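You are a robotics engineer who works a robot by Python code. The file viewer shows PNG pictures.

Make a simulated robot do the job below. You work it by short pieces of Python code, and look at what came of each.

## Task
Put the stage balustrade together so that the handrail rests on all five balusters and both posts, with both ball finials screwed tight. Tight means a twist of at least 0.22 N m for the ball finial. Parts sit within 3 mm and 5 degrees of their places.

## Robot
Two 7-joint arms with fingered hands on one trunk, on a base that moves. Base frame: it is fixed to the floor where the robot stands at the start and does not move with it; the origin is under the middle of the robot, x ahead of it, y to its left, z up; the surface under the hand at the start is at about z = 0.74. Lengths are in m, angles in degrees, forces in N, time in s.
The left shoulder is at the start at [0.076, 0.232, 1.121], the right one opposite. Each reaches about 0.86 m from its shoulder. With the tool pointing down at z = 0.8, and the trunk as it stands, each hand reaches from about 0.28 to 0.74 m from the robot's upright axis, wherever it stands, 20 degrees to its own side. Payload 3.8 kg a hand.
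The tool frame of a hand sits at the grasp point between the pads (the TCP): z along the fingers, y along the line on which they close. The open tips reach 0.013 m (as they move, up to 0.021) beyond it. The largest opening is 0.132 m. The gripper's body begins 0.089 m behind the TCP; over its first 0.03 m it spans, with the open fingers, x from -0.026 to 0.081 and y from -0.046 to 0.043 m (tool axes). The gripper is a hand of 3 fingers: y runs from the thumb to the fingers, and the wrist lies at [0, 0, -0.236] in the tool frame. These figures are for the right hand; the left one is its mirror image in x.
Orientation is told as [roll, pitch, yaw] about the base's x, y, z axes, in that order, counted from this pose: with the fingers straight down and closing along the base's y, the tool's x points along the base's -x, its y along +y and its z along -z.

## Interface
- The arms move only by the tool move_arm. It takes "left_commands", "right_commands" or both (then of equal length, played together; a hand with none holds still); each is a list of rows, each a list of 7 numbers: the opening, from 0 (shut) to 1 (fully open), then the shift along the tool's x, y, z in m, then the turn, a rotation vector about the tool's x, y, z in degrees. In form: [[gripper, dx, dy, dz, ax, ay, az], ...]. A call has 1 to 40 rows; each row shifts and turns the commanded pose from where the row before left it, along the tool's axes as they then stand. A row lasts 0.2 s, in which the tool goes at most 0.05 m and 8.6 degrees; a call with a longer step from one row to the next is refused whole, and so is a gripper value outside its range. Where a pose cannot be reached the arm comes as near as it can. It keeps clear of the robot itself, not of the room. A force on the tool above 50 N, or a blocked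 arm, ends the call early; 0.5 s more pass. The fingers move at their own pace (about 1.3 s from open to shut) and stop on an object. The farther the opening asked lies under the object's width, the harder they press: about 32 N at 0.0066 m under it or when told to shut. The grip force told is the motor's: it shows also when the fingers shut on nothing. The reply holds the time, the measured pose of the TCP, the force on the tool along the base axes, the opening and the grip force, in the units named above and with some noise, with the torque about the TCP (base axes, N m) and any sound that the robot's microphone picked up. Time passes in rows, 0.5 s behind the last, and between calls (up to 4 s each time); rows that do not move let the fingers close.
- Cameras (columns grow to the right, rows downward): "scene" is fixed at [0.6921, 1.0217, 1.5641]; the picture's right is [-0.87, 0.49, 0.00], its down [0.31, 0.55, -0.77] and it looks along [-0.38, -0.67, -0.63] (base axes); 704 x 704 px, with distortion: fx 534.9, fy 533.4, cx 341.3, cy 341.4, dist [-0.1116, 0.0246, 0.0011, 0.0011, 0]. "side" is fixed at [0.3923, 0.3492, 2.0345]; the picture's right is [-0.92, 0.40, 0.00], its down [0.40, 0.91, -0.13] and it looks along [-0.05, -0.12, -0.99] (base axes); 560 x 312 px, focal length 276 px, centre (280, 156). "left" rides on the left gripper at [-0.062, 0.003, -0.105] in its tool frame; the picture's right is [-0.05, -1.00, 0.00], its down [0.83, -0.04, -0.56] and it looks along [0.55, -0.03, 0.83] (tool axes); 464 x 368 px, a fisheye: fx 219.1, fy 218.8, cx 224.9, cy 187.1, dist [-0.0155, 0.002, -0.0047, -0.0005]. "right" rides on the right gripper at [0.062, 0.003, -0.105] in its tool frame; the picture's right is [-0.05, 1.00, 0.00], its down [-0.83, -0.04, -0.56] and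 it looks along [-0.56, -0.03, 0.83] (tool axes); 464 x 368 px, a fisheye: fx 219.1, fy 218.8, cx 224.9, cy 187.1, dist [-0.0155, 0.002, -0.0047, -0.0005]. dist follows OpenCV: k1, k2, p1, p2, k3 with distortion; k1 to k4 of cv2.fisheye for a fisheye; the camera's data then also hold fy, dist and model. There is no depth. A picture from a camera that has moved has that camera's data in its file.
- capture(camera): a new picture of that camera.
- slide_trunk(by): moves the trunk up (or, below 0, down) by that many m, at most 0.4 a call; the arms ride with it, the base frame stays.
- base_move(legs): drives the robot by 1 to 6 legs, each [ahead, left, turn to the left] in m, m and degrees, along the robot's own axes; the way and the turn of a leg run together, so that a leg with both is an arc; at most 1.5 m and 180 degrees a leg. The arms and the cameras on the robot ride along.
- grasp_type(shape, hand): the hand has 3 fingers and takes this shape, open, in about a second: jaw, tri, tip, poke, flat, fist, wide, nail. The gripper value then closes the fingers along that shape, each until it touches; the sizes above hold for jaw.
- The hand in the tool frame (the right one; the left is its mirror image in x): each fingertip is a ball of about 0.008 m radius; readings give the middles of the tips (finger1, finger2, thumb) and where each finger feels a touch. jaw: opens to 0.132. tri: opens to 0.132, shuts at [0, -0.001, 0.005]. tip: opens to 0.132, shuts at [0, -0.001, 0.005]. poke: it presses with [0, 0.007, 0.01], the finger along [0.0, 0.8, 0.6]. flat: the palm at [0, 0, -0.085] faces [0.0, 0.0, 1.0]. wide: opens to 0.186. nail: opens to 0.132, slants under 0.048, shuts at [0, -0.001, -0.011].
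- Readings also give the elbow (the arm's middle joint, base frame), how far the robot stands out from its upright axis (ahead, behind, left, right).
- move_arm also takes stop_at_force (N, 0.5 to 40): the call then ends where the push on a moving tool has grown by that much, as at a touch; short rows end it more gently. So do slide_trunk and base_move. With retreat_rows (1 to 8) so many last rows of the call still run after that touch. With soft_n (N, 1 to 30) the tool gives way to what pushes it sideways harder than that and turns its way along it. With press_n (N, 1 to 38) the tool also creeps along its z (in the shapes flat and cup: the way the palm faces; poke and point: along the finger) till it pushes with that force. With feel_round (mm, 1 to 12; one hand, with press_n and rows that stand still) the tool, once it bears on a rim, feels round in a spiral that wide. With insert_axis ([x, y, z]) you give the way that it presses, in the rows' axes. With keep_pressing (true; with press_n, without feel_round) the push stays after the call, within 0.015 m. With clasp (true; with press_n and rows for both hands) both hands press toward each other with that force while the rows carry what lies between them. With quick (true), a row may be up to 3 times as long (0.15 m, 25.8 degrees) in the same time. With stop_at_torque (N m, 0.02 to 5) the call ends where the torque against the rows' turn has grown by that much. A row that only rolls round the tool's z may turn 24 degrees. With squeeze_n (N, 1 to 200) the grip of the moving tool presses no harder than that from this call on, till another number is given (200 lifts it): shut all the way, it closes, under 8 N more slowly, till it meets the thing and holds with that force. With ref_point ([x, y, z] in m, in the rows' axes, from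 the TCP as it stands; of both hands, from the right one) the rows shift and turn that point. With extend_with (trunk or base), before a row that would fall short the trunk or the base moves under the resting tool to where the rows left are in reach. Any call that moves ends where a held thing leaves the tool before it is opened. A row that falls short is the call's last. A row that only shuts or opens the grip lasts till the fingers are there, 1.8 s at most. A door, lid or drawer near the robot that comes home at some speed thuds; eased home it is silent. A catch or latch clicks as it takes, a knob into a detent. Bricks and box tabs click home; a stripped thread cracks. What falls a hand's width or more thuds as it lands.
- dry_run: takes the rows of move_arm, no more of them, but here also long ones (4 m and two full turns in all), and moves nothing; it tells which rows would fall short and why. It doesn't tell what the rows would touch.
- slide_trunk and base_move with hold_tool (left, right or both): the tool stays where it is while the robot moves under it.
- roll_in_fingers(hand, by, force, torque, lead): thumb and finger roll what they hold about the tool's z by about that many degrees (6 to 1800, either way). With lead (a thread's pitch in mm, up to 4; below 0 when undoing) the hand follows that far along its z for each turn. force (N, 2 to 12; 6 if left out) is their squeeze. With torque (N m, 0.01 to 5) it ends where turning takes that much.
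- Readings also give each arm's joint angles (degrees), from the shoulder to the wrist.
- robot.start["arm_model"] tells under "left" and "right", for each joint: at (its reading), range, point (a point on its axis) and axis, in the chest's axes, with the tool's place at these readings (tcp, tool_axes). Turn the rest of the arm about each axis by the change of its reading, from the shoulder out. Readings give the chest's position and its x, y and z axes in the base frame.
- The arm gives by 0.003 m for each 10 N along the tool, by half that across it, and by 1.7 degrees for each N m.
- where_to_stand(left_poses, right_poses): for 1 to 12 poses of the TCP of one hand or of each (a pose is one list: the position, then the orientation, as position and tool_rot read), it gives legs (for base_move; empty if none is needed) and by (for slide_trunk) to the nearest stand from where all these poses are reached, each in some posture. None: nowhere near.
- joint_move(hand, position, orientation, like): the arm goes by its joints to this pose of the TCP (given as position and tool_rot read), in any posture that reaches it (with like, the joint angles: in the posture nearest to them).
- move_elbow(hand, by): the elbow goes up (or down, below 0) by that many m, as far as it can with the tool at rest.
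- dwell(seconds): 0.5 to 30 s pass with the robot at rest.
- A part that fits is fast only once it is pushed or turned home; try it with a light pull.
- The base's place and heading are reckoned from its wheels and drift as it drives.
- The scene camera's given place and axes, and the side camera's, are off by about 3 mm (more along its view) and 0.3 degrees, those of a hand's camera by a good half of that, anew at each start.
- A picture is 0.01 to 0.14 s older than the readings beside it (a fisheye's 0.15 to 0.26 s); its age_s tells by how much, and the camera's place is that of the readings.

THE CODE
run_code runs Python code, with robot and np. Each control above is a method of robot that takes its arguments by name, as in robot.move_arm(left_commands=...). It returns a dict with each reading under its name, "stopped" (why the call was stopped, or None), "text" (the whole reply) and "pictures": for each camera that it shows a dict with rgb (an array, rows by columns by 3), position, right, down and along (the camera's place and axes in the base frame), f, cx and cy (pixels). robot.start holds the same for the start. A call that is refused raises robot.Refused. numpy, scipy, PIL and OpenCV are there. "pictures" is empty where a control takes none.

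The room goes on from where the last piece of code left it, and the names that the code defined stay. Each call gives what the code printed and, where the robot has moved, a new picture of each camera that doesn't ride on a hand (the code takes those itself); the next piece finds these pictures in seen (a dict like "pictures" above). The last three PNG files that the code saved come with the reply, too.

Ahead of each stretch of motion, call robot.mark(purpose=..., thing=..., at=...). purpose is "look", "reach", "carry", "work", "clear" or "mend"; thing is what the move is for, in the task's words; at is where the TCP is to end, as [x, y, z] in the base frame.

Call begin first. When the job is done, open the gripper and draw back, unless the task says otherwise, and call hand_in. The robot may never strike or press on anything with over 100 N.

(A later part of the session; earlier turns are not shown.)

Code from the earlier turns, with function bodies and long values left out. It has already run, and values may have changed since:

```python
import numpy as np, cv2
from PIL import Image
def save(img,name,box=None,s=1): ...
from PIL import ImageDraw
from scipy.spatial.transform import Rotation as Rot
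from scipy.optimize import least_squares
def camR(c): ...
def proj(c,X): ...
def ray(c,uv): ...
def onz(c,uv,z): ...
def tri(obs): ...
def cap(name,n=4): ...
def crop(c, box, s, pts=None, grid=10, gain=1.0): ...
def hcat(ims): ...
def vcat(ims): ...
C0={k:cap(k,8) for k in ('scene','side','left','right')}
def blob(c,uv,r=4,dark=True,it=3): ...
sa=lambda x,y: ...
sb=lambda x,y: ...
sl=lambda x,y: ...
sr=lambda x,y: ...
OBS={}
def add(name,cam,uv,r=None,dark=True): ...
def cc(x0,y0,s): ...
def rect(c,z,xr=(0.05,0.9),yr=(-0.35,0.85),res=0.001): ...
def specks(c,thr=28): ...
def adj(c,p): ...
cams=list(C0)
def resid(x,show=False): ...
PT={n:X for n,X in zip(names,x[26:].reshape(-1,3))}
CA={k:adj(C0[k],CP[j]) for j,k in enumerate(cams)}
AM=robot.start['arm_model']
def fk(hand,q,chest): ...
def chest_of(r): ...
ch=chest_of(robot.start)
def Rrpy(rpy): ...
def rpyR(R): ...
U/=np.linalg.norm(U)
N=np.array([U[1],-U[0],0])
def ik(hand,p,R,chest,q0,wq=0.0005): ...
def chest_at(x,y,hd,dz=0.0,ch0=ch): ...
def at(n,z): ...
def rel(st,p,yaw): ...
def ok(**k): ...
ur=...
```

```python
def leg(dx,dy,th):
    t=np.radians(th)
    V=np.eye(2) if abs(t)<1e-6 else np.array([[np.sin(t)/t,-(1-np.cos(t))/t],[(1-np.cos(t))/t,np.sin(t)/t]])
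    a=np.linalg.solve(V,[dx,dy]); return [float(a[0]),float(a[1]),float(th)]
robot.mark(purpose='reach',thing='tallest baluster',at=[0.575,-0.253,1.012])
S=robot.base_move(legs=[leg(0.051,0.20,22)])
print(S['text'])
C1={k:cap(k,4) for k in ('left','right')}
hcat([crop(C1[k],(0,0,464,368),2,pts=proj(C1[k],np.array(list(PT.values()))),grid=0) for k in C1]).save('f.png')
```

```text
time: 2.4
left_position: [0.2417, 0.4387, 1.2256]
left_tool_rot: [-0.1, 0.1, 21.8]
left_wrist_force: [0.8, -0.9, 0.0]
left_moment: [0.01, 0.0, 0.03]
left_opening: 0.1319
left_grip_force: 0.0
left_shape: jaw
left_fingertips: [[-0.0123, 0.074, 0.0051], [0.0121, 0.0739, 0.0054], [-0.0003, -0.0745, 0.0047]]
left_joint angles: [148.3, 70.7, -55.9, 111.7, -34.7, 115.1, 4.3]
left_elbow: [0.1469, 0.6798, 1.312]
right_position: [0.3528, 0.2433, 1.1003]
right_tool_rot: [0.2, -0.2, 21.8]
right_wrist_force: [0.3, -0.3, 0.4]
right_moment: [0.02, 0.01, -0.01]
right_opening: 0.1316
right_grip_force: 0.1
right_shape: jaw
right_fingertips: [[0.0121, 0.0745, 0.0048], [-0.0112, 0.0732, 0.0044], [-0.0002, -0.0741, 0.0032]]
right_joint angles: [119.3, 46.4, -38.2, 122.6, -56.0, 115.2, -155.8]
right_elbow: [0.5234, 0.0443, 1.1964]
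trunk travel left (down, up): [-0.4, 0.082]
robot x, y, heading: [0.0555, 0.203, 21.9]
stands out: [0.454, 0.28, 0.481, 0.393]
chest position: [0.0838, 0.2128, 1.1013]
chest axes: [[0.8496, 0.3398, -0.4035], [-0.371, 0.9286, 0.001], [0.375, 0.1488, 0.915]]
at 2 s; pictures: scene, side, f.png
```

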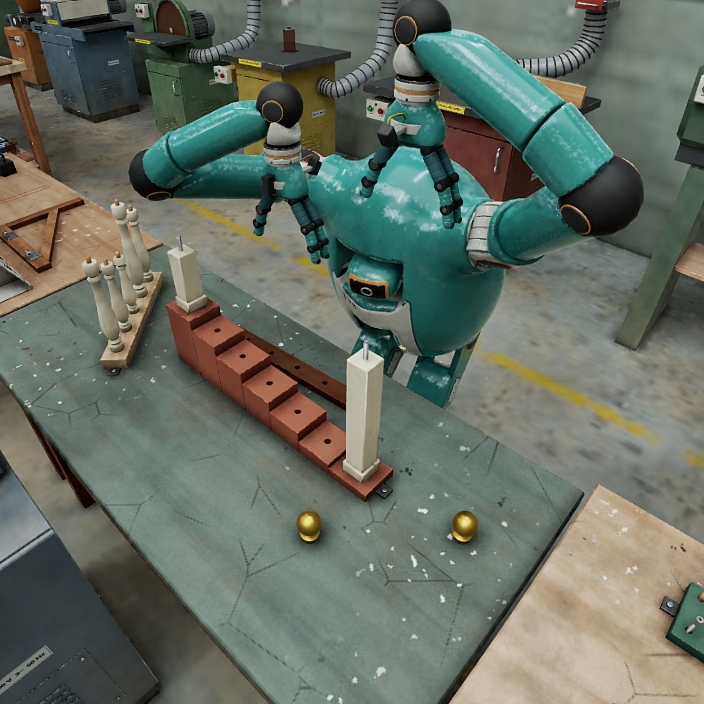

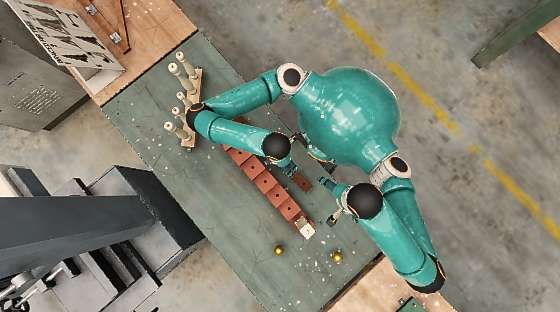

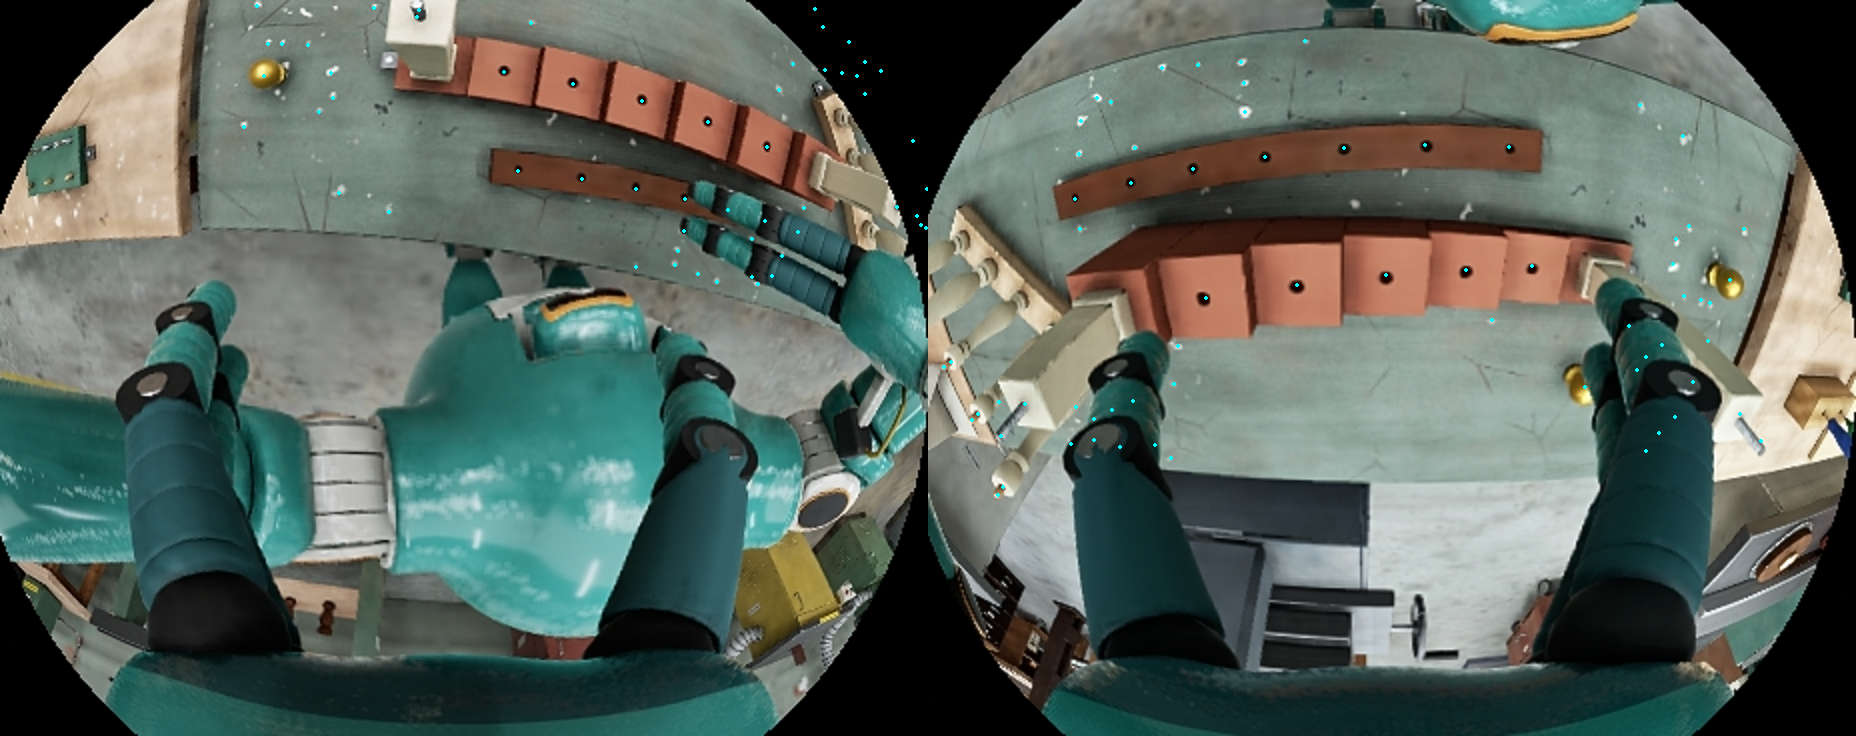

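```python
from scipy.sparse import lil_matrix
VIEWS=[dict(cam=k,c=C0[k],st=0,obs={n:o[k] for n,o in OBS.items() if k in o}) for k in cams]
MP={k:np.zeros(6) for k in cams}; STP={0:np.zeros(3),1:np.zeros(3)}; ST=1; ZT=0.739
PIV=np.array([0.43,0.28,0])
def stT(s):
    R=Rot.from_euler('z',s[2]).as_matrix(); return R,PIV-R@PIV+[s[0],s[1],0]
def corr(c,cam,st=None,vp=None,mp=None,sp=None):
    mp=MP[cam] if mp is None else mp
    if vp is not None: mp=mp+vp
    R0=camR(c).T; R=R0@Rot.from_rotvec(mp[3:]).as_matrix(); p=c['position']+R0@mp[:3]
    if cam in('left','right'):
        Rs,ts=stT(STP[ST if st is None else st] if sp is None else sp); R=Rs@R; p=Rs@p+ts
    d=dict(c); d.update(position=p,right=R[:,0],down=R[:,1],along=R[:,2]); return d
def BA(show=True):
    global ZT
    cnt={}
    for v in VIEWS:
        for n in v['obs']: cnt[n]=cnt.get(n,0)+1
    nm=[n for n in cnt if cnt[n]>1]; ix={n:i for i,n in enumerate(nm)}
    for n in nm:
        if n not in PT: PT[n]=tri([(corr(v['c'],v['cam'],v['st']),v['obs'][n]) for v in VIEWS if n in v['obs']])[0]
    sts=[s for s in STP if s]; nv=len(VIEWS); o1=24; o2=o1+3*len(sts); o3=o2+6*nv; o4=o3+2
    x=np.r_[np.concatenate([MP[k] for k in cams]),np.concatenate([STP[s] for s in sts]),np.concatenate([v.get('vp',np.zeros(6)) for v in VIEWS]),ZT,0.7585,np.concatenate([PT[n] for n in nm])]
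    spi=[ix[n] for n in nm if n.startswith('sp')]; ri=[ix[n] for n in('r1','r2','r3','r4','r5')]
    pri=np.r_[np.concatenate([[0.003]*3+[np.radians(.3)]*3 if k in('scene','side') else [0.0017]*3+[np.radians(.2)]*3 for k in cams]),[0.005,0.005,0.01]*len(sts),np.concatenate([[1e-6]*6 if v['cam'] in('scene','side') else [0.0005]*3+[np.radians(.1)]*3 for v in VIEWS])]
    VI=[([ix[n] for n in v['obs'] if n in ix],np.array([v['obs'][n] for n in v['obs'] if n in ix]),np.array([0.15 if n[0] in 'hr' else (0.2 if n.startswith('sp') else 0.4) for n in v['obs'] if n in ix])) for v in VIEWS]
    def ve(x,j):
        v=VIEWS[j]; X=x[o4:].reshape(-1,3); k=cams.index(v['cam'])
        sp=np.zeros(3) if v['st']==0 else x[o1+3*sts.index(v['st']):][:3]
        return proj(corr(v['c'],v['cam'],vp=x[o2+6*j:][:6],mp=x[6*k:6*k+6],sp=sp),X[VI[j][0]])-VI[j][1]
    def res(x):
        X=x[o4:].reshape(-1,3)
        return np.concatenate([(ve(x,j)/VI[j][2][:,None]).ravel() for j in range(nv)]+[x[:o3]/pri,(X[spi,2]-x[o3])/0.0002,(X[ri,2]-x[o3+1])/0.0002])
    for it in range(8):
        r=res(x); J=np.zeros((len(r),len(x)))
        for i in range(o4):
            d=x.copy(); d[i]+=1e-6; J[:,i]=(res(d)-r)/1e-6
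        rowpt=np.concatenate([np.repeat(VI[j][0],2) for j in range(nv)]+[np.full(o3,-1),spi,ri]).astype(int); m=rowpt>=0
        for a in range(3):
            d=x.copy(); d[o4+a::3]+=1e-6; dr=(res(d)-r)/1e-6; J[np.where(m)[0],o4+3*rowpt[m]+a]=dr[m]
        w=np.ones(len(r)); no=sum(2*len(v[0]) for v in VI); w[:no]=1/np.sqrt(1+(r[:no]/(2.5 if it>1 else 10))**2)
        Jw=J*w[:,None]; dx=np.linalg.solve(Jw.T@Jw+np.eye(len(x))*1e-3,-Jw.T@(r*w)); x=x+dx
        if it>2 and abs(dx).max()<2e-5: break
    for k,cn in enumerate(cams): MP[cn]=x[6*k:6*k+6]
    for i,s in enumerate(sts): STP[s]=x[o1+3*i:][:3]
    for j,v in enumerate(VIEWS): v['vp']=x[o2+6*j:][:6]; v['cc']=corr(v['c'],v['cam'],v['st'],v['vp'])
    ZT=x[o3]
    for n in nm: PT[n]=x[o4+3*ix[n]:][:3]
    for k in('scene','side'): CA[k]=corr(C0[k],k)
    if show:
        f6=lambda p:np.r_[p[:3]*1000,np.degrees(p[3:])].round(2)
        for k in cams: print(k,f6(MP[k]))
        for s in sts: print('stance',s,(STP[s][:2]*1000).round(2),np.degrees(STP[s][2]).round(3))
        for j,v in enumerate(VIEWS):
            e=ve(x,j); print(j,v['cam'],len(e),'med',np.median(abs(e)).round(2),'max',abs(e).max().round(2),f6(v['vp']))
        print('table',x[o3:o4].round(4))
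def features(c,cam,skip=(),tol=2.5):
    cc_=corr(c,cam); obs={}; H,Wd=c['rgb'].shape[:2]
    for n,X in PT.items():
        if n[0] in 'hr' and n not in skip and not n.startswith(tuple(s for s in skip if len(s)==1)):
            uv=proj(cc_,X)[0]; rad=0.0062*c['f']/np.linalg.norm(X-cc_['position'])*1.25+2
            if not(rad+6<uv[0]<Wd-rad-6 and rad+6<uv[1]<H-rad-6): continue
            try: b=blob(c,uv,rad,it=4)
            except Exception: continue
            if not np.all(np.isfinite(b)) or np.linalg.norm(b-uv)>tol+1: continue
            ang=np.linspace(0,2*np.pi,16,endpoint=False); ring=np.array([c['rgb'][int(round(b[1]+rad*np.sin(a))),int(round(b[0]+rad*np.cos(a)))] for a in ang]).astype(float)
            ctr=c['rgb'][int(round(b[1])),int(round(b[0]))].astype(float)
            if (ring[:,0]>ring[:,1]*1.2).all() and ctr[0]<0.6*ring[:,0].min(): obs[n]=b
    sp=specks(c)
    if len(sp):
        for n,X in PT.items():
            if n.startswith('sp'):
                uv=proj(cc_,X)[0]; d=np.linalg.norm(sp[:,:2]-uv,axis=1)
                if d.min()<tol: obs[n]=sp[d.argmin(),:2]
    return obs
def addview(c,cam,skip=(),extra={}):
    o=features(c,cam,skip); o.update(extra); VIEWS.append(dict(cam=cam,c=c,st=ST,obs=o)); return VIEWS[-1]
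BA(False)
for k in C1: addview(C1[k],k)
BA()
for n in PT:
    if not n.startswith('sp'): print(n,PT[n].round(4))
# upright, metric pictures of the parts from the scene camera
def upright(c,P,z0,z1,w=0.035,res=0.00025):
    d=c['position']-P; d[2]=0; d/=np.linalg.norm(d); e=np.array([-d[1],d[0],0])
    a=np.arange(-w,w,res)+res/2; zs=np.arange(z1,z0,-res); A,Z=np.meshgrid(a,zs)
    X=np.array([P[0],P[1],0])+A[...,None]*e+Z[...,None]*np.array([0,0,1.])
    uv=proj(c,X.reshape(-1,3)).reshape(*A.shape,2).astype(np.float32)
    im=Image.fromarray(cv2.remap(c['rgb'],uv[...,0],uv[...,1],cv2.INTER_CUBIC)); dr=ImageDraw.Draw(im)
    for z in np.arange(np.ceil(z0*100)/100,z1,0.01):
        y=(z1-z)/res; dr.line([0,y,6,y],fill=(255,255,0)); dr.text((8,y-5),f'{z:.2f}',fill=(255,255,0))
    for aa in np.arange(-0.03,0.031,0.01): dr.line([(aa+w)/res,0,(aa+w)/res,8],fill=(255,255,0))
    for y in range(0,im.height,12): dr.point([w/res,y],fill=(255,0,0))
    return im
hcat([upright(CA['scene'],PT[k+'s'],0.75,1.06) for k in 'ABCDE']+[upright(CA['scene'],PT['f1'],0.72,1.03)]).save('g.png')
```

```text
scene [ 1.32 -0.12  0.81 -0.23  0.3   0.17]
side [1.13 2.63 0.76 0.07 0.12 0.1 ]
left [ 0.74  0.35 -2.05 -0.2  -0.03  0.02]
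right [-0.16 -1.08  0.98 -0.07  0.01 -0.14]
stance 1 [-1.52  0.47] 0.171
0 scene 47 med 0.04 max 0.47 [ 0. -0.  0. -0.  0.  0.]
1 side 58 med 0.06 max 0.84 [0. 0. 0. 0. 0. 0.]
2 left 40 med 0.04 max 0.76 [ 0.24  0.21  0.04 -0.03 -0.02  0.01]
3 right 41 med 0.04 max 2.47 [ 0.19  0.29 -0.02 -0.06  0.04  0.02]
4 left 26 med 0.05 max 0.19 [-0.18 -0.18 -0.22 -0.02  0.02 -0.  ]
5 right 35 med 0.04 max 0.22 [-0.2  -0.39  0.1   0.04 -0.04 -0.05]
table [0.7392 0.7588]
h1 [0.4784 0.1266 0.8693]
h2 [0.4548 0.2028 0.8443]
h3 [0.4305 0.2789 0.8191]
h4 [0.4063 0.3553 0.7938]
h5 [0.3823 0.4313 0.7688]
r0 [ 0.4533 -0.0998  0.7586]
r1 [ 0.4221 -0.0206  0.7588]
r2 [0.3929 0.0541 0.7588]
r3 [0.3636 0.1285 0.7588]
r4 [0.3341 0.2027 0.7588]
r5 [0.3046 0.2773 0.7588]
r6 [0.2736 0.3565 0.7589]
At [ 0.6772 -0.0551  1.0173]
As [ 0.6782 -0.0555  1.0048]
Bt [ 0.6421 -0.1216  0.9669]
Bs [ 0.6429 -0.1216  0.9551]
Ct [ 0.6082 -0.188   0.9423]
Cs [ 0.609  -0.1883  0.9291]
Ds [ 0.5742 -0.2531  1.0305]
Es [ 0.5392 -0.3179  0.9813]
s0t [0.5045 0.0459 1.062 ]
s0s [0.5033 0.0458 1.0303]
s6t [0.3551 0.5095 1.0615]
s6s [0.3561 0.5131 1.0301]
f1 [0.4963 0.5763 0.7787]
f2 [0.2735 0.7072 0.7786]
at 2 s; pictures: g.png
```

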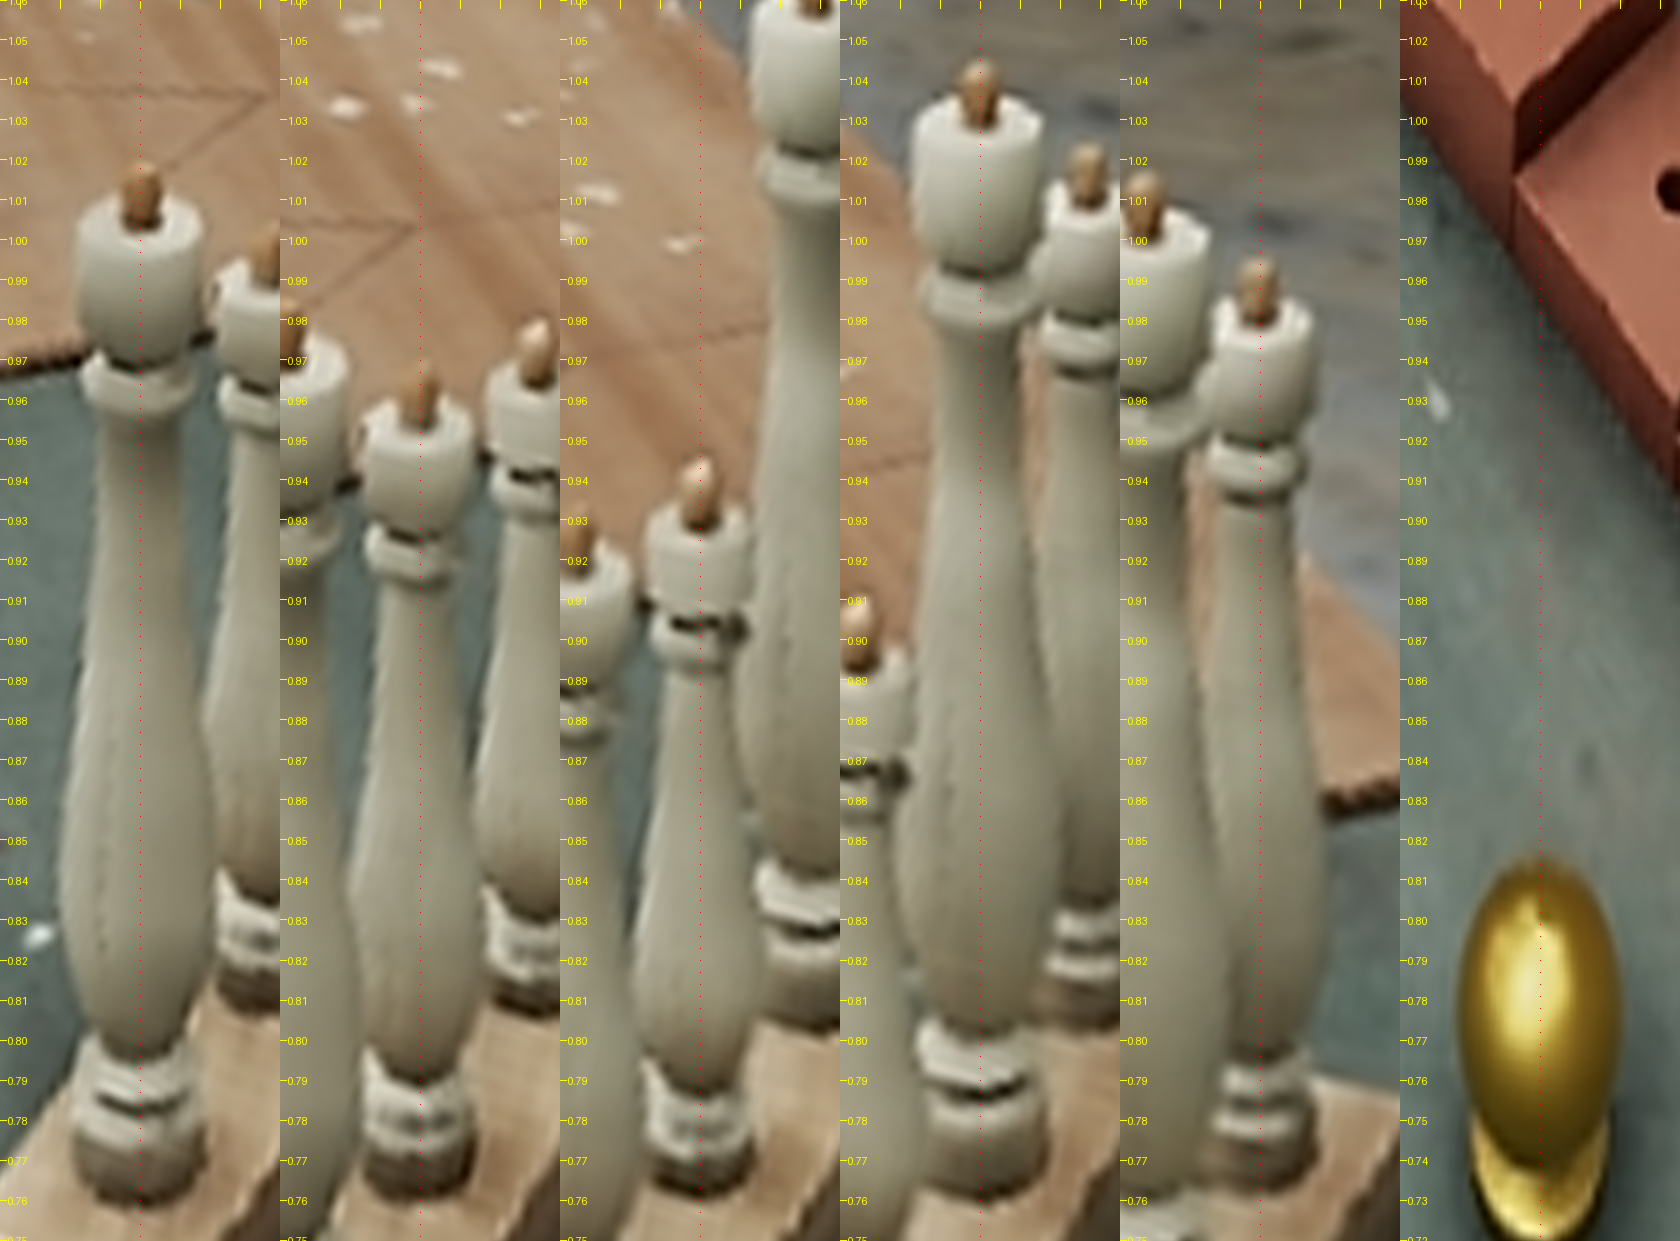

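```python
from scipy.spatial.transform import Slerp
def Ry(yaw): return Rrpy([0,0,yaw])
def pose(hand,r=None):
    r=S if r is None else r; Rs,ts=stT(STP[ST])
    return Rs@np.array(r[hand+'_position'])+ts, Rs@Rrpy(r[hand+'_tool_rot'])
def rounded(pts,rad):
    pts=[np.array(p,float) for p in pts]; out=[pts[0]]
    for i in range(1,len(pts)-1):
        a,b,c=pts[i-1],pts[i],pts[i+1]; ri=rad[i-1] if np.ndim(rad) else rad
        la,lc=np.linalg.norm(a-b),np.linalg.norm(c-b)
        ra=min(ri,la*(0.5 if i>1 else 0.9)); rc=min(ri,lc*(0.5 if i<len(pts)-2 else 0.9))
        p0=b+(a-b)/la*ra; p2=b+(c-b)/lc*rc
        for t in np.linspace(0,1,21): out.append((1-t)**2*p0+2*t*(1-t)*b+t*t*p2)
    out.append(pts[-1]); return np.array(out)
def ease(n,k0=3,k1=4):
    v=np.minimum(1,np.minimum((np.arange(n)+0.7)/(k0+0.001),(n-np.arange(n)-0.4)/(k1+0.001))); return np.cumsum(v)/v.sum()
def path(hand,wps,R1,g0,g1=None,n=None,vmax=0.042,rad=0.06,rspan=(0,1),gspan=(0,1),start=None,turn=None,k0=3,k1=4):
    p0,R0=pose(hand) if start is None else start
    P=rounded([p0]+list(wps),rad); s=np.r_[0,np.cumsum(np.linalg.norm(np.diff(P,axis=0),axis=1))]; L=s[-1]
    R1=R0 if R1 is None else R1
    Rt=Rot.from_euler('z',turn or 0,degrees=True).as_matrix()
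    rv=Rot.from_matrix(R1@(Rt@R0).T).as_rotvec(); g1=g0 if g1 is None else g1
    for m in ([n] if n else range(2,81)):
        e=ease(m,min(k0,m/2),min(k1,m/2)); fr=np.clip((e-rspan[0])/(rspan[1]-rspan[0]),0,1); fg=np.clip((e-gspan[0])/(gspan[1]-gspan[0]),0,1)
        ps=np.stack([np.interp(e*L,s,P[:,i]) for i in range(3)],1)
        Rs=[Rot.from_rotvec(rv*f).as_matrix()@Rot.from_euler('z',(turn or 0)*f,degrees=True).as_matrix()@R0 for f in fr]
        rows=[];p,R=p0,R0
        for pi,Ri,f in zip(ps,Rs,fg):
            rows.append([float(g0+(g1-g0)*f),*map(float,R.T@(pi-p)),*map(float,np.degrees(Rot.from_matrix(R.T@Ri).as_rotvec()))]); p,R=pi,Ri
        a=np.array(rows)
        if np.linalg.norm(a[:,1:4],axis=1).max()<=vmax and np.linalg.norm(a[:,4:],axis=1).max()<=8.4: break
    return rows
def brief(r=None,hands=('right',)):
    r=S if r is None else r
    print('t',r['time'],'stopped:',r['stopped'])
    for h in hands:
        p,R=pose(h,r); print(h,p.round(4),rpyR(R).round(1),'F',r[h+'_wrist_force'],'M',r[h+'_moment'],'open',r[h+'_opening'],'grip',r[h+'_grip_force'],'q',r[h+'_joint angles'])
    known=('time','left_','right_','trunk travel','robot x','stands out','chest ')
    for l in r['text'].split('\n'):
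        if not l.startswith(known) or 'touch' in l or 'mean' in l: print('  |',l)
G=lambda w:w/0.132
YB=-140
rr=path('right',[[0.44,-0.05,1.115],at('Ds',1.10),at('Ds',1.065)],Ry(YB),1,G(0.06),rad=[0.15,0.03],rspan=(0,0.95))
ll=path('left',[[0.19,0.66,1.15],[0.185,0.68,0.97]],Ry(145),1,G(0.07),n=len(rr),rad=0.15)
print(len(rr)); print(robot.dry_run(left_commands=ll,right_commands=rr)['text'])
```

```text
24
every row is in reach
left fingertips at the last pose, as now bent (base frame): [[0.136, 0.627, 0.965], [0.156, 0.613, 0.965], [0.232, 0.742, 0.966]]
right fingertips at the last pose, as now bent (base frame): [[0.631, -0.303, 1.061], [0.612, -0.318, 1.061], [0.526, -0.196, 1.062]]
at 2 s; pictures: scene, side
```

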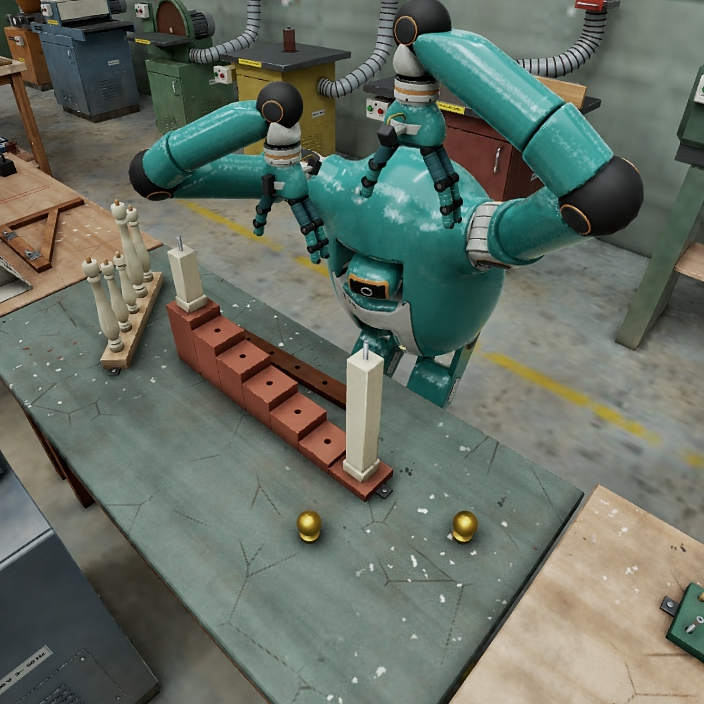

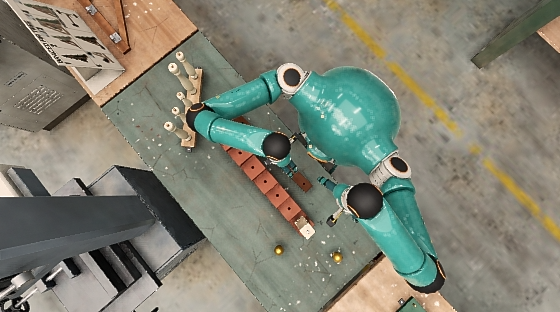

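```python
robot.mark(purpose='reach',thing='tallest baluster',at=[float(v) for v in at('Ds',1.065)])
S=robot.move_arm(left_commands=ll,right_commands=rr); brief(hands=('left','right')); print(S['right_elbow'],S['right_fingertips'],S['chest position'])
C2={k:cap(k,4) for k in ('left','right')}
hcat([crop(corr(C2[k],k),(0,0,464,368),2,pts=proj(corr(C2[k],k),np.array(list(PT.values()))),grid=0) for k in C2]).save('f.png')
```

```text
t 7.6 stopped: None
left [0.1861 0.6793 0.9699] [-1.00e-01 -2.00e-01  1.45e+02] F [0.1, 0.0, 0.5] M [0.01, 0.04, 0.01] open 0.0705 grip 0.0 q [137.1, 125.2, -100.2, 135.3, -73.1, 95.1, 70.5]
right [ 0.5746 -0.2524  1.0662] [-1.000e-01 -1.000e-01 -1.399e+02] F [0.8, 0.6, -0.7] M [0.04, 0.01, 0.0] open 0.06 grip 0.0 q [83.6, 129.1, -58.3, 86.8, -64.2, 98.7, -121.1]
  | left joints allow a turn about the tool's z of: [240.0, -100.0]
  | right joints allow a turn about the tool's z of: [310.0, -50.0]
[0.2813, -0.2685, 1.2449] [[0.0116, 0.0378, 0.0044], [-0.0117, 0.0382, 0.0053], [-0.0004, -0.0399, 0.0044]] [0.0841, 0.214, 1.1009]
at 8 s; pictures: scene, side, f.png
```

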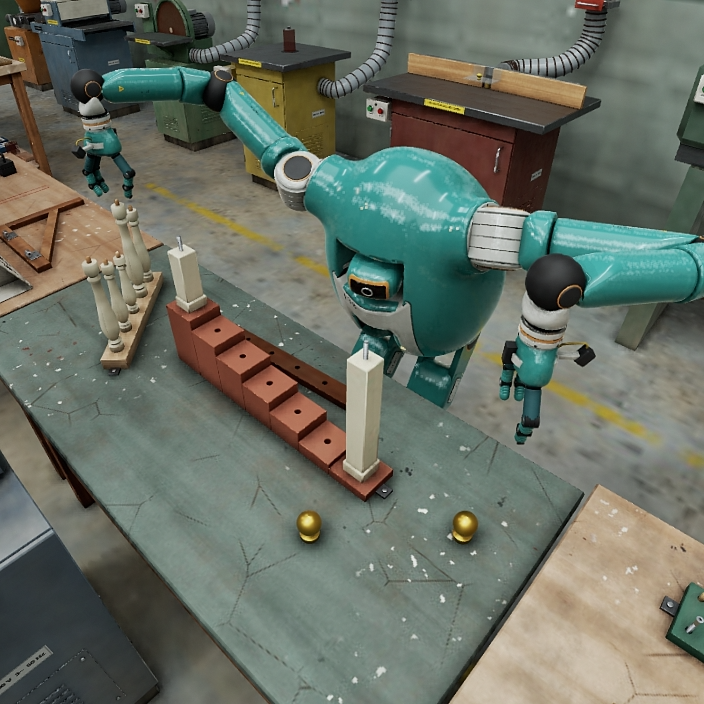

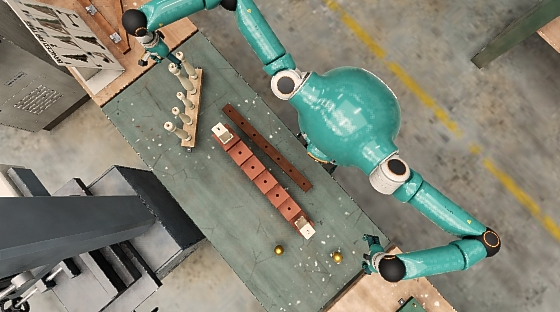

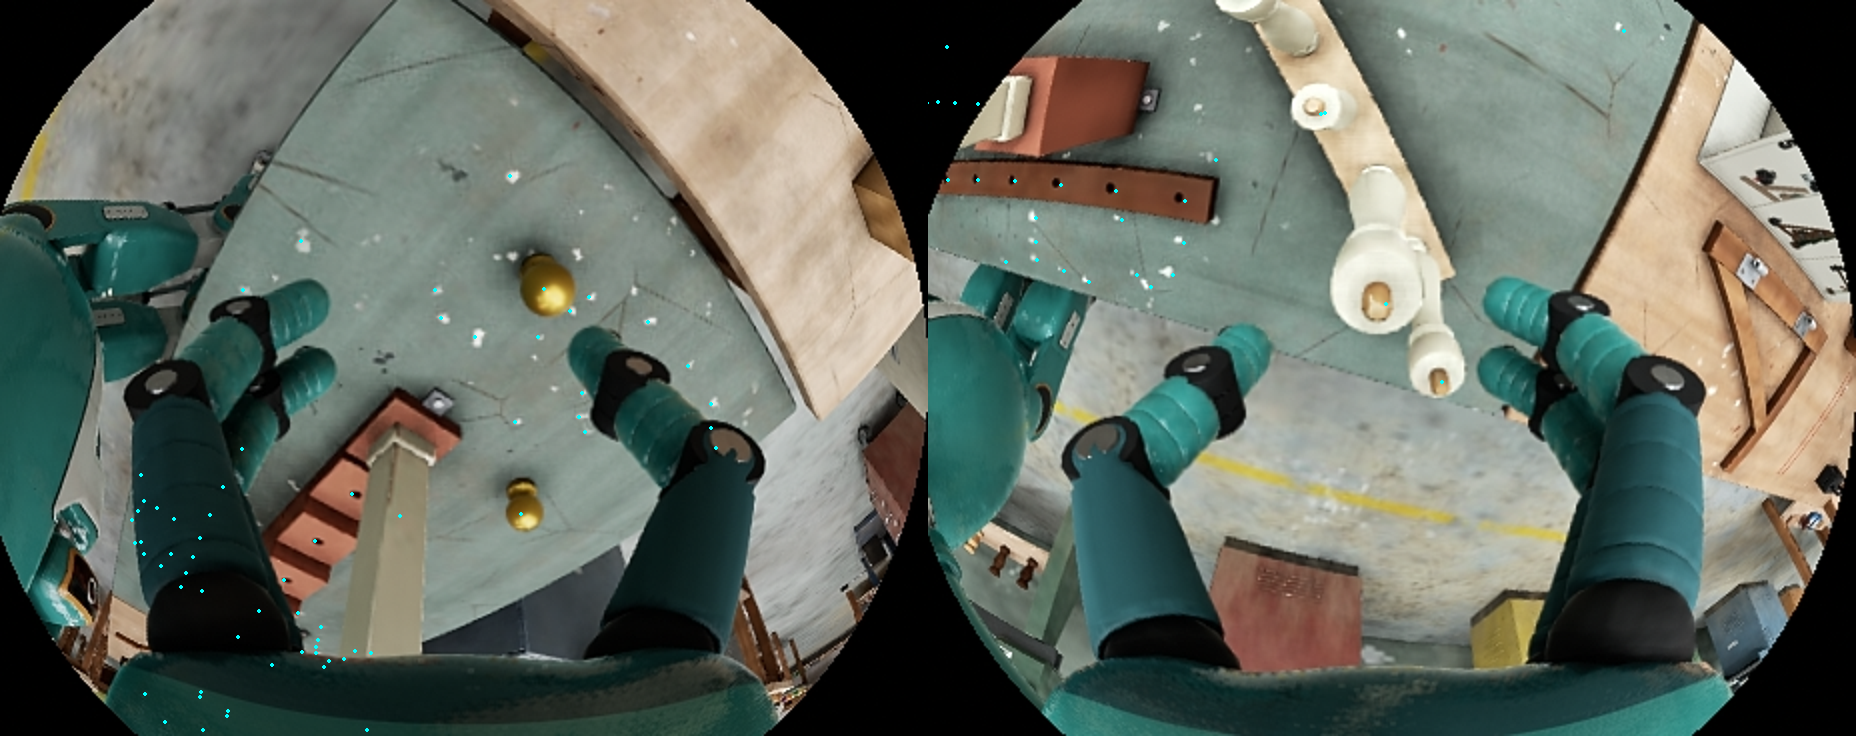

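```python
def pnp(c,cam,skip=(),extra={},tol0=6,show=True):
    vp=np.zeros(6); cur=c
    for tol in (tol0,2.5,1.5):
        R0=camR(c).T; cur=dict(c); R=R0@Rot.from_rotvec(vp[3:]).as_matrix(); cur.update(position=c['position']+R0@vp[:3],right=R[:,0],down=R[:,1],along=R[:,2])
        o=features(cur,cam,skip,tol); o.update(extra); X=np.array([PT[n] for n in o]); uv=np.array(list(o.values()))
        f=lambda v:np.r_[((proj(corr(c,cam,vp=v),X)-uv)/0.2).ravel(),v[:3]/0.002,v[3:]/np.radians(0.5)]
        vp=least_squares(f,vp,loss='cauchy',f_scale=10 if tol>3 else 2,x_scale=0.001).x
    e=proj(corr(c,cam,vp=vp),X)-uv
    if show: print(cam,'n',len(o),'med',np.median(abs(e)).round(2),'vp',np.r_[vp[:3]*1000,np.degrees(vp[3:])].round(2))
    keep=np.linalg.norm(e,axis=1)<0.7
    return corr(c,cam,vp=vp),{n:u for (n,u),k in zip(o.items(),keep) if k},vp
cr,orr,vr=pnp(C2['right'],'right'); cl_,ol,vl=pnp(C2['left'],'left')
a=robot.capture(camera='right'); print(a['text'],a['pictures']['right']['position'],a['pictures']['right']['age_s'],np.abs(a['pictures']['right']['rgb'].astype(float)-C2['right']['rgb']).mean())
p,R=pose('right'); print('cam in tool',R.T@(corr(C2['right'],'right',mp=np.zeros(6))['position']-p),(camR(corr(C2['right'],'right',mp=np.zeros(6)))@R).round(4))
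sc=cap('scene',4)
tips=np.array([p+R@np.array(t) for t in S['right_fingertips']])
sc_=corr(sc,'scene')
hcat([crop(cr,(130,0,300,210),5,pts=proj(cr,np.array(list(PT.values())))),crop(sc_,(70,140,160,240),9,pts=proj(sc_,tips))]).save('f.png')
```

```text
code3:10: RuntimeWarning: invalid value encountered in scalar divide
  u,v=(w*xs).sum()/w.sum(),(w*ys).sum()/w.sum()
right n 17 med 0.06 vp [ 6.28  2.07  1.2  -0.2   0.05  0.03]
left n 16 med 0.07 vp [-2.16 -1.76  0.02 -0.21 -0.14  0.26]
taken [ 0.6232 -0.2148  1.1706] 0.196 8.53646809407796
cam in tool [ 0.06187445  0.00152034 -0.10451096] [[-5.370e-02  9.986e-01  5.000e-04]
 [-8.313e-01 -4.440e-02 -5.540e-01]
 [-5.532e-01 -3.020e-02  8.325e-01]]
at 8 s; pictures: f.png
```

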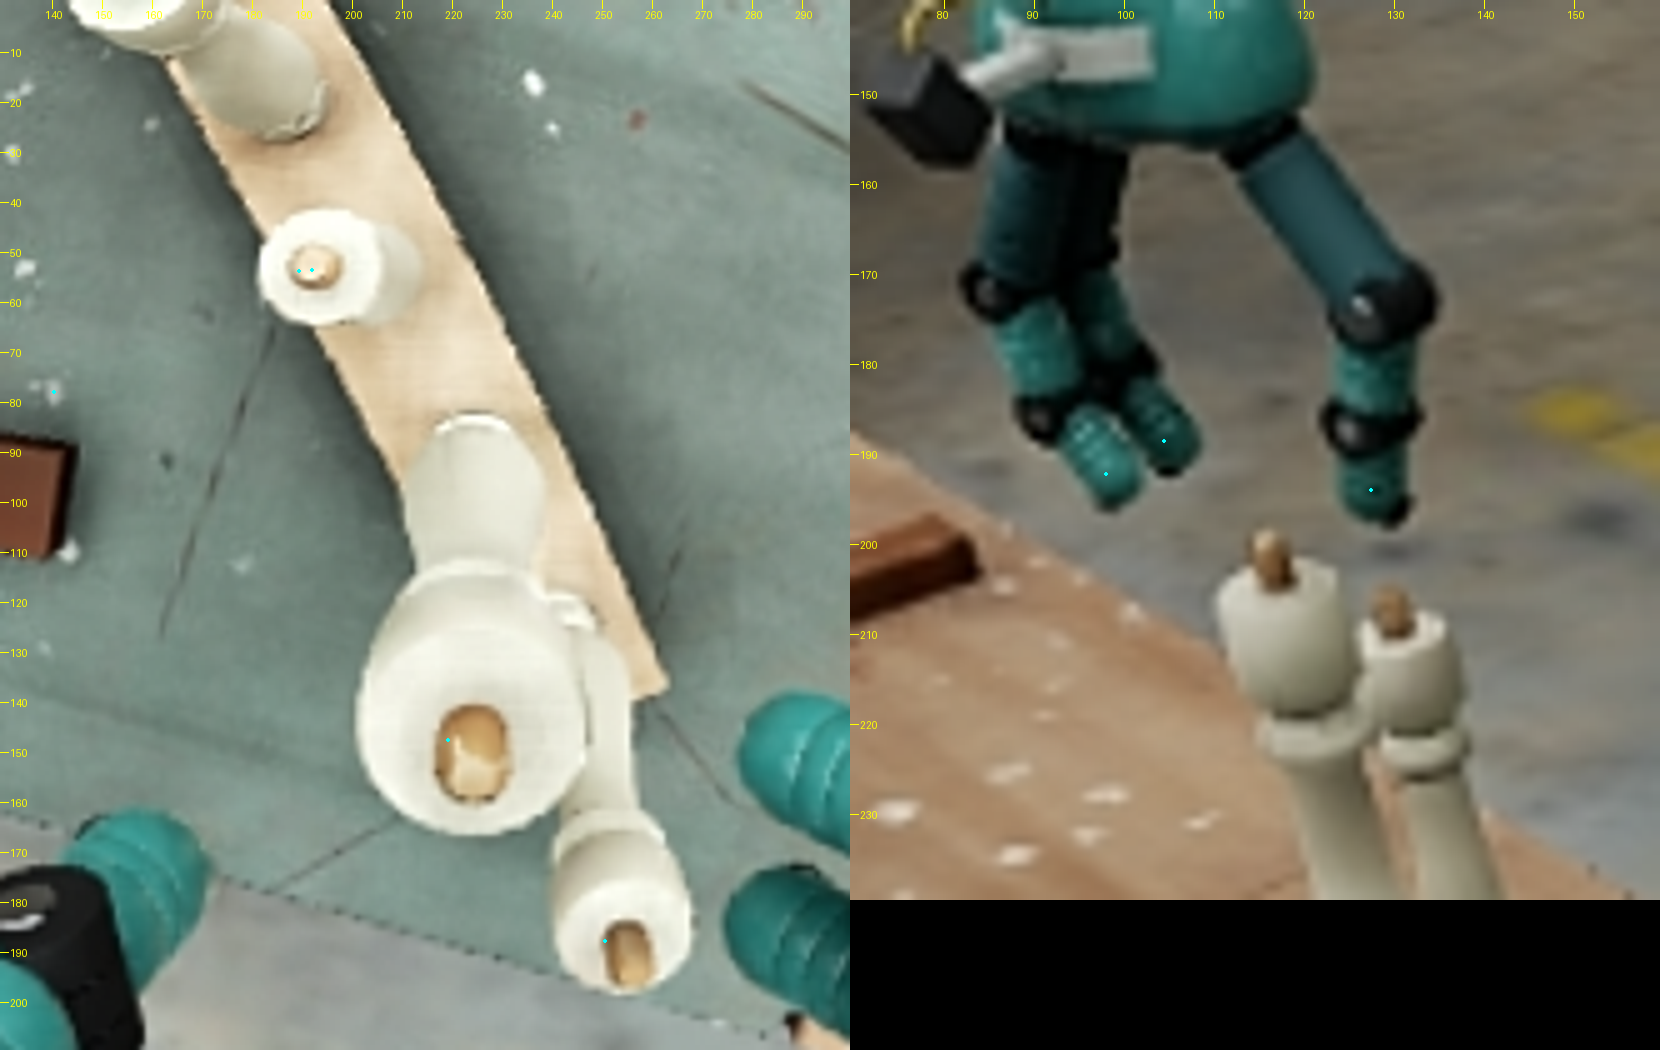

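```python
import warnings; warnings.filterwarnings('ignore')
C2={k:cap(k,4) for k in ('left','right')}
cr,orr,vr=pnp(C2['right'],'right'); cl_,ol,vl=pnp(C2['left'],'left')
f=cc(130,0,5)
orr.update(Ds=np.array(f(472,733)),Es=np.array(f(627,942)),Cs=np.array(f(322,268)))
VIEWS.append(dict(cam='right',c=C2['right'],st=ST,obs=orr)); VIEWS.append(dict(cam='left',c=C2['left'],st=ST,obs=ol))
BA()
for n in PT:
    if not n.startswith('sp'): print(n,PT[n].round(4))
def circ(P,r,z=None,n=40):
    a=np.linspace(0,2*np.pi,n,endpoint=False); P=np.array(P,float)
    if z is not None: P[2]=z
    return P+r*np.stack([np.cos(a),np.sin(a),0*a],1)
cr=VIEWS[-2]['cc']; p,R=pose('right'); print('TCP',p, 'D in tool',R.T@(PT['Ds']-p))
tips=np.array([p+R@np.array(t) for t in S['right_fingertips']])
pts=np.vstack([circ(PT['Ds'],0.0165),circ(PT['Es'],0.014),circ(PT['Cs'],0.014),tips,[PT[k] for k in('Ds','Es','Cs')]])
sc_=corr(sc,'scene')
hcat([crop(cr,(130,0,320,210),5,pts=proj(cr,pts),gain=0.9),crop(sc_,(70,140,160,240),9,pts=proj(sc_,tips))]).save('f.png')
```

```text
right n 17 med 0.05 vp [ 6.34  2.01  1.15 -0.21  0.05  0.03]
left n 15 med 0.07 vp [-2.1  -1.6  -0.   -0.18 -0.15  0.25]
scene [ 1.42  0.24  1.66 -0.21  0.28  0.14]
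side [0.85 3.55 2.12 0.04 0.12 0.08]
left [-0.62 -0.33 -2.82 -0.22 -0.04  0.04]
right [ 1.93 -0.    1.12 -0.1   0.07 -0.16]
stance 1 [-1.01 -0.9 ] 0.097
0 scene 47 med 0.05 max 0.47 [ 0.  0.  0. -0.  0.  0.]
1 side 58 med 0.07 max 0.86 [0. 0. 0. 0. 0. 0.]
2 left 40 med 0.04 max 0.76 [ 0.29  0.11  0.16 -0.01 -0.02 -0.04]
3 right 41 med 0.04 max 2.42 [ 0.23  0.16  0.11 -0.05  0.    0.03]
4 left 26 med 0.05 max 0.19 [-0.3  -0.2  -0.24 -0.    0.06 -0.1 ]
5 right 35 med 0.04 max 0.23 [-0.19 -0.34  0.13  0.03 -0.03 -0.1 ]
6 right 20 med 0.05 max 0.16 [ 0.13  0.18 -0.15 -0.    0.05  0.03]
7 left 14 med 0.05 max 0.16 [-0.04  0.06 -0.16 -0.05 -0.04  0.15]
table [0.7411 0.7605]
h1 [0.479  0.1281 0.8705]
h2 [0.4554 0.2042 0.8457]
h3 [0.4311 0.2801 0.8206]
h4 [0.4069 0.3563 0.7954]
h5 [0.383  0.4322 0.7705]
r0 [ 0.4538 -0.0972  0.7607]
r1 [ 0.4228 -0.0184  0.7606]
r2 [0.3936 0.056  0.7606]
r3 [0.3644 0.1301 0.7605]
r4 [0.335  0.2041 0.7605]
r5 [0.3056 0.2785 0.7605]
r6 [0.2746 0.3575 0.7606]
At [ 0.6774 -0.0528  1.0183]
As [ 0.6784 -0.0533  1.0057]
Bt [ 0.6424 -0.1193  0.9679]
Bs [ 0.6432 -0.1193  0.9561]
Ct [ 0.6086 -0.1855  0.9434]
Cs [ 0.6096 -0.1869  0.9296]
Ds [ 0.5754 -0.2527  1.0299]
Es [ 0.54   -0.3197  0.9799]
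s0t [0.5051 0.0479 1.0628]
s0s [0.5039 0.0478 1.0311]
s6t [0.3559 0.5102 1.0623]
s6s [0.3568 0.5138 1.031 ]
f1 [0.4966 0.5769 0.7804]
f2 [0.2745 0.7073 0.7804]
TCP [ 0.57439516 -0.25395624  1.0662    ] D in tool [ 0.00163453 -0.00023812  0.03632474]
at 8 s; pictures: f.png
```

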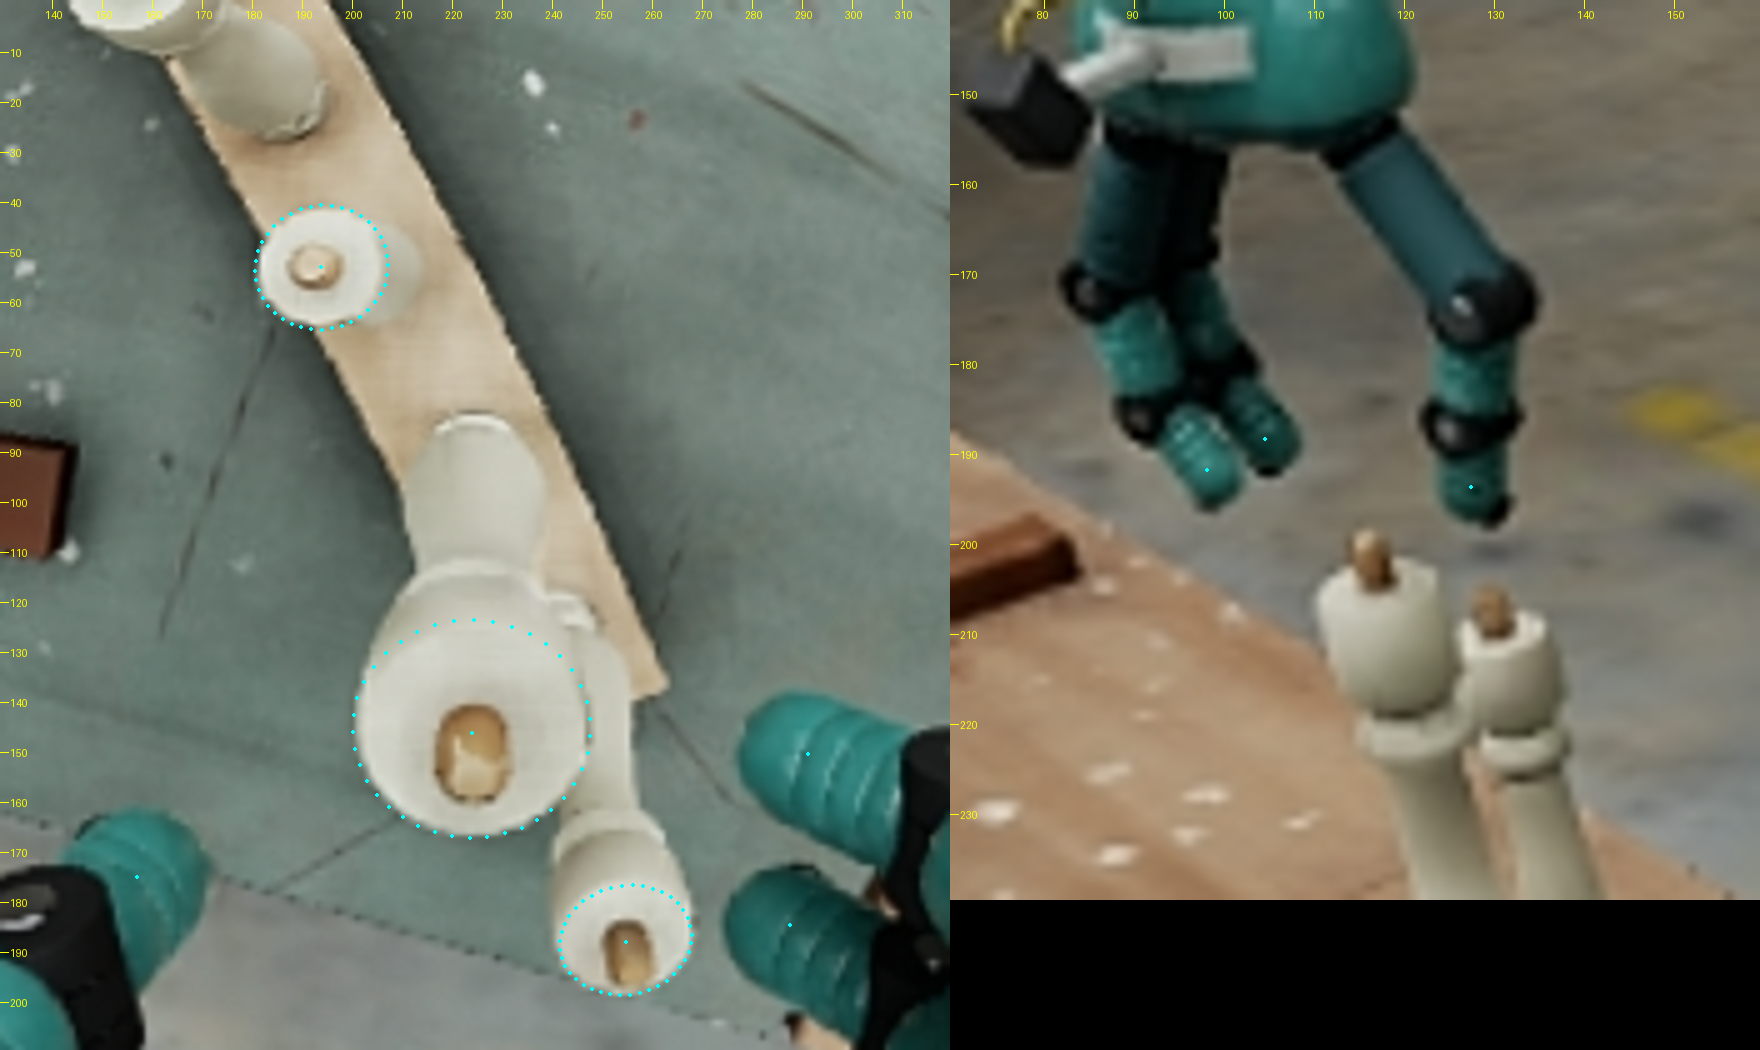

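```python
def fl(v): return [round(float(x),4) for x in v]
Rg=Ry(YB)
tgt=at('Ds',1.022)-Rg@np.array([0,0.001,0])
robot.mark(purpose='reach',thing='tallest baluster',at=fl(tgt))
rows=path('right',[tgt+[0,0,0.02],tgt],Rg,G(0.06),G(0.05),n=5,rad=0.01,k0=1,k1=3)
S=robot.move_arm(right_commands=rows+[[G(0.05),0,0,0,0,0,0],[0,0,0,0,0,0,0]],squeeze_n=20); brief(); print(S['right_fingertips'])
cR=cap('right'); sc=cap('scene')
cr,o,vp=pnp(cR,'right')
hcat([crop(cr,(130,40,320,280),4,gain=0.9),upright(corr(sc,'scene'),PT['Ds'],0.75,1.06)]).save('f.png')
```

```text
t 11.1 stopped: None
right [ 0.5737 -0.2519  1.0228] [-1.0e-01 -1.0e-01 -1.4e+02] F [0.6, -0.7, 0.1] M [-0.01, 0.0, 0.02] open 0.0259 grip 19.8 q [82.6, 130.4, -65.1, 91.8, -63.2, 89.9, -121.0]
  | left_mean force: [-0.02, 0.02, -0.1]
  | right_mean force: [-0.1, 0.04, -0.1]
  | right_touch: [[0.0088, 0.0162, 0.0049], [-0.0072, 0.0165, 0.0054], [-0.0011, -0.0144, 0.0034]]
  | right joints allow a turn about the tool's z of: [310.0, -50.0]
[[0.0119, 0.0207, 0.0051], [-0.0122, 0.0198, 0.0044], [-0.0007, -0.0192, 0.0044]]
right n 17 med 0.03 vp [-0.42 -1.9   2.31 -0.1   0.08  0.03]
at 11 s; pictures: scene, side, f.png
```

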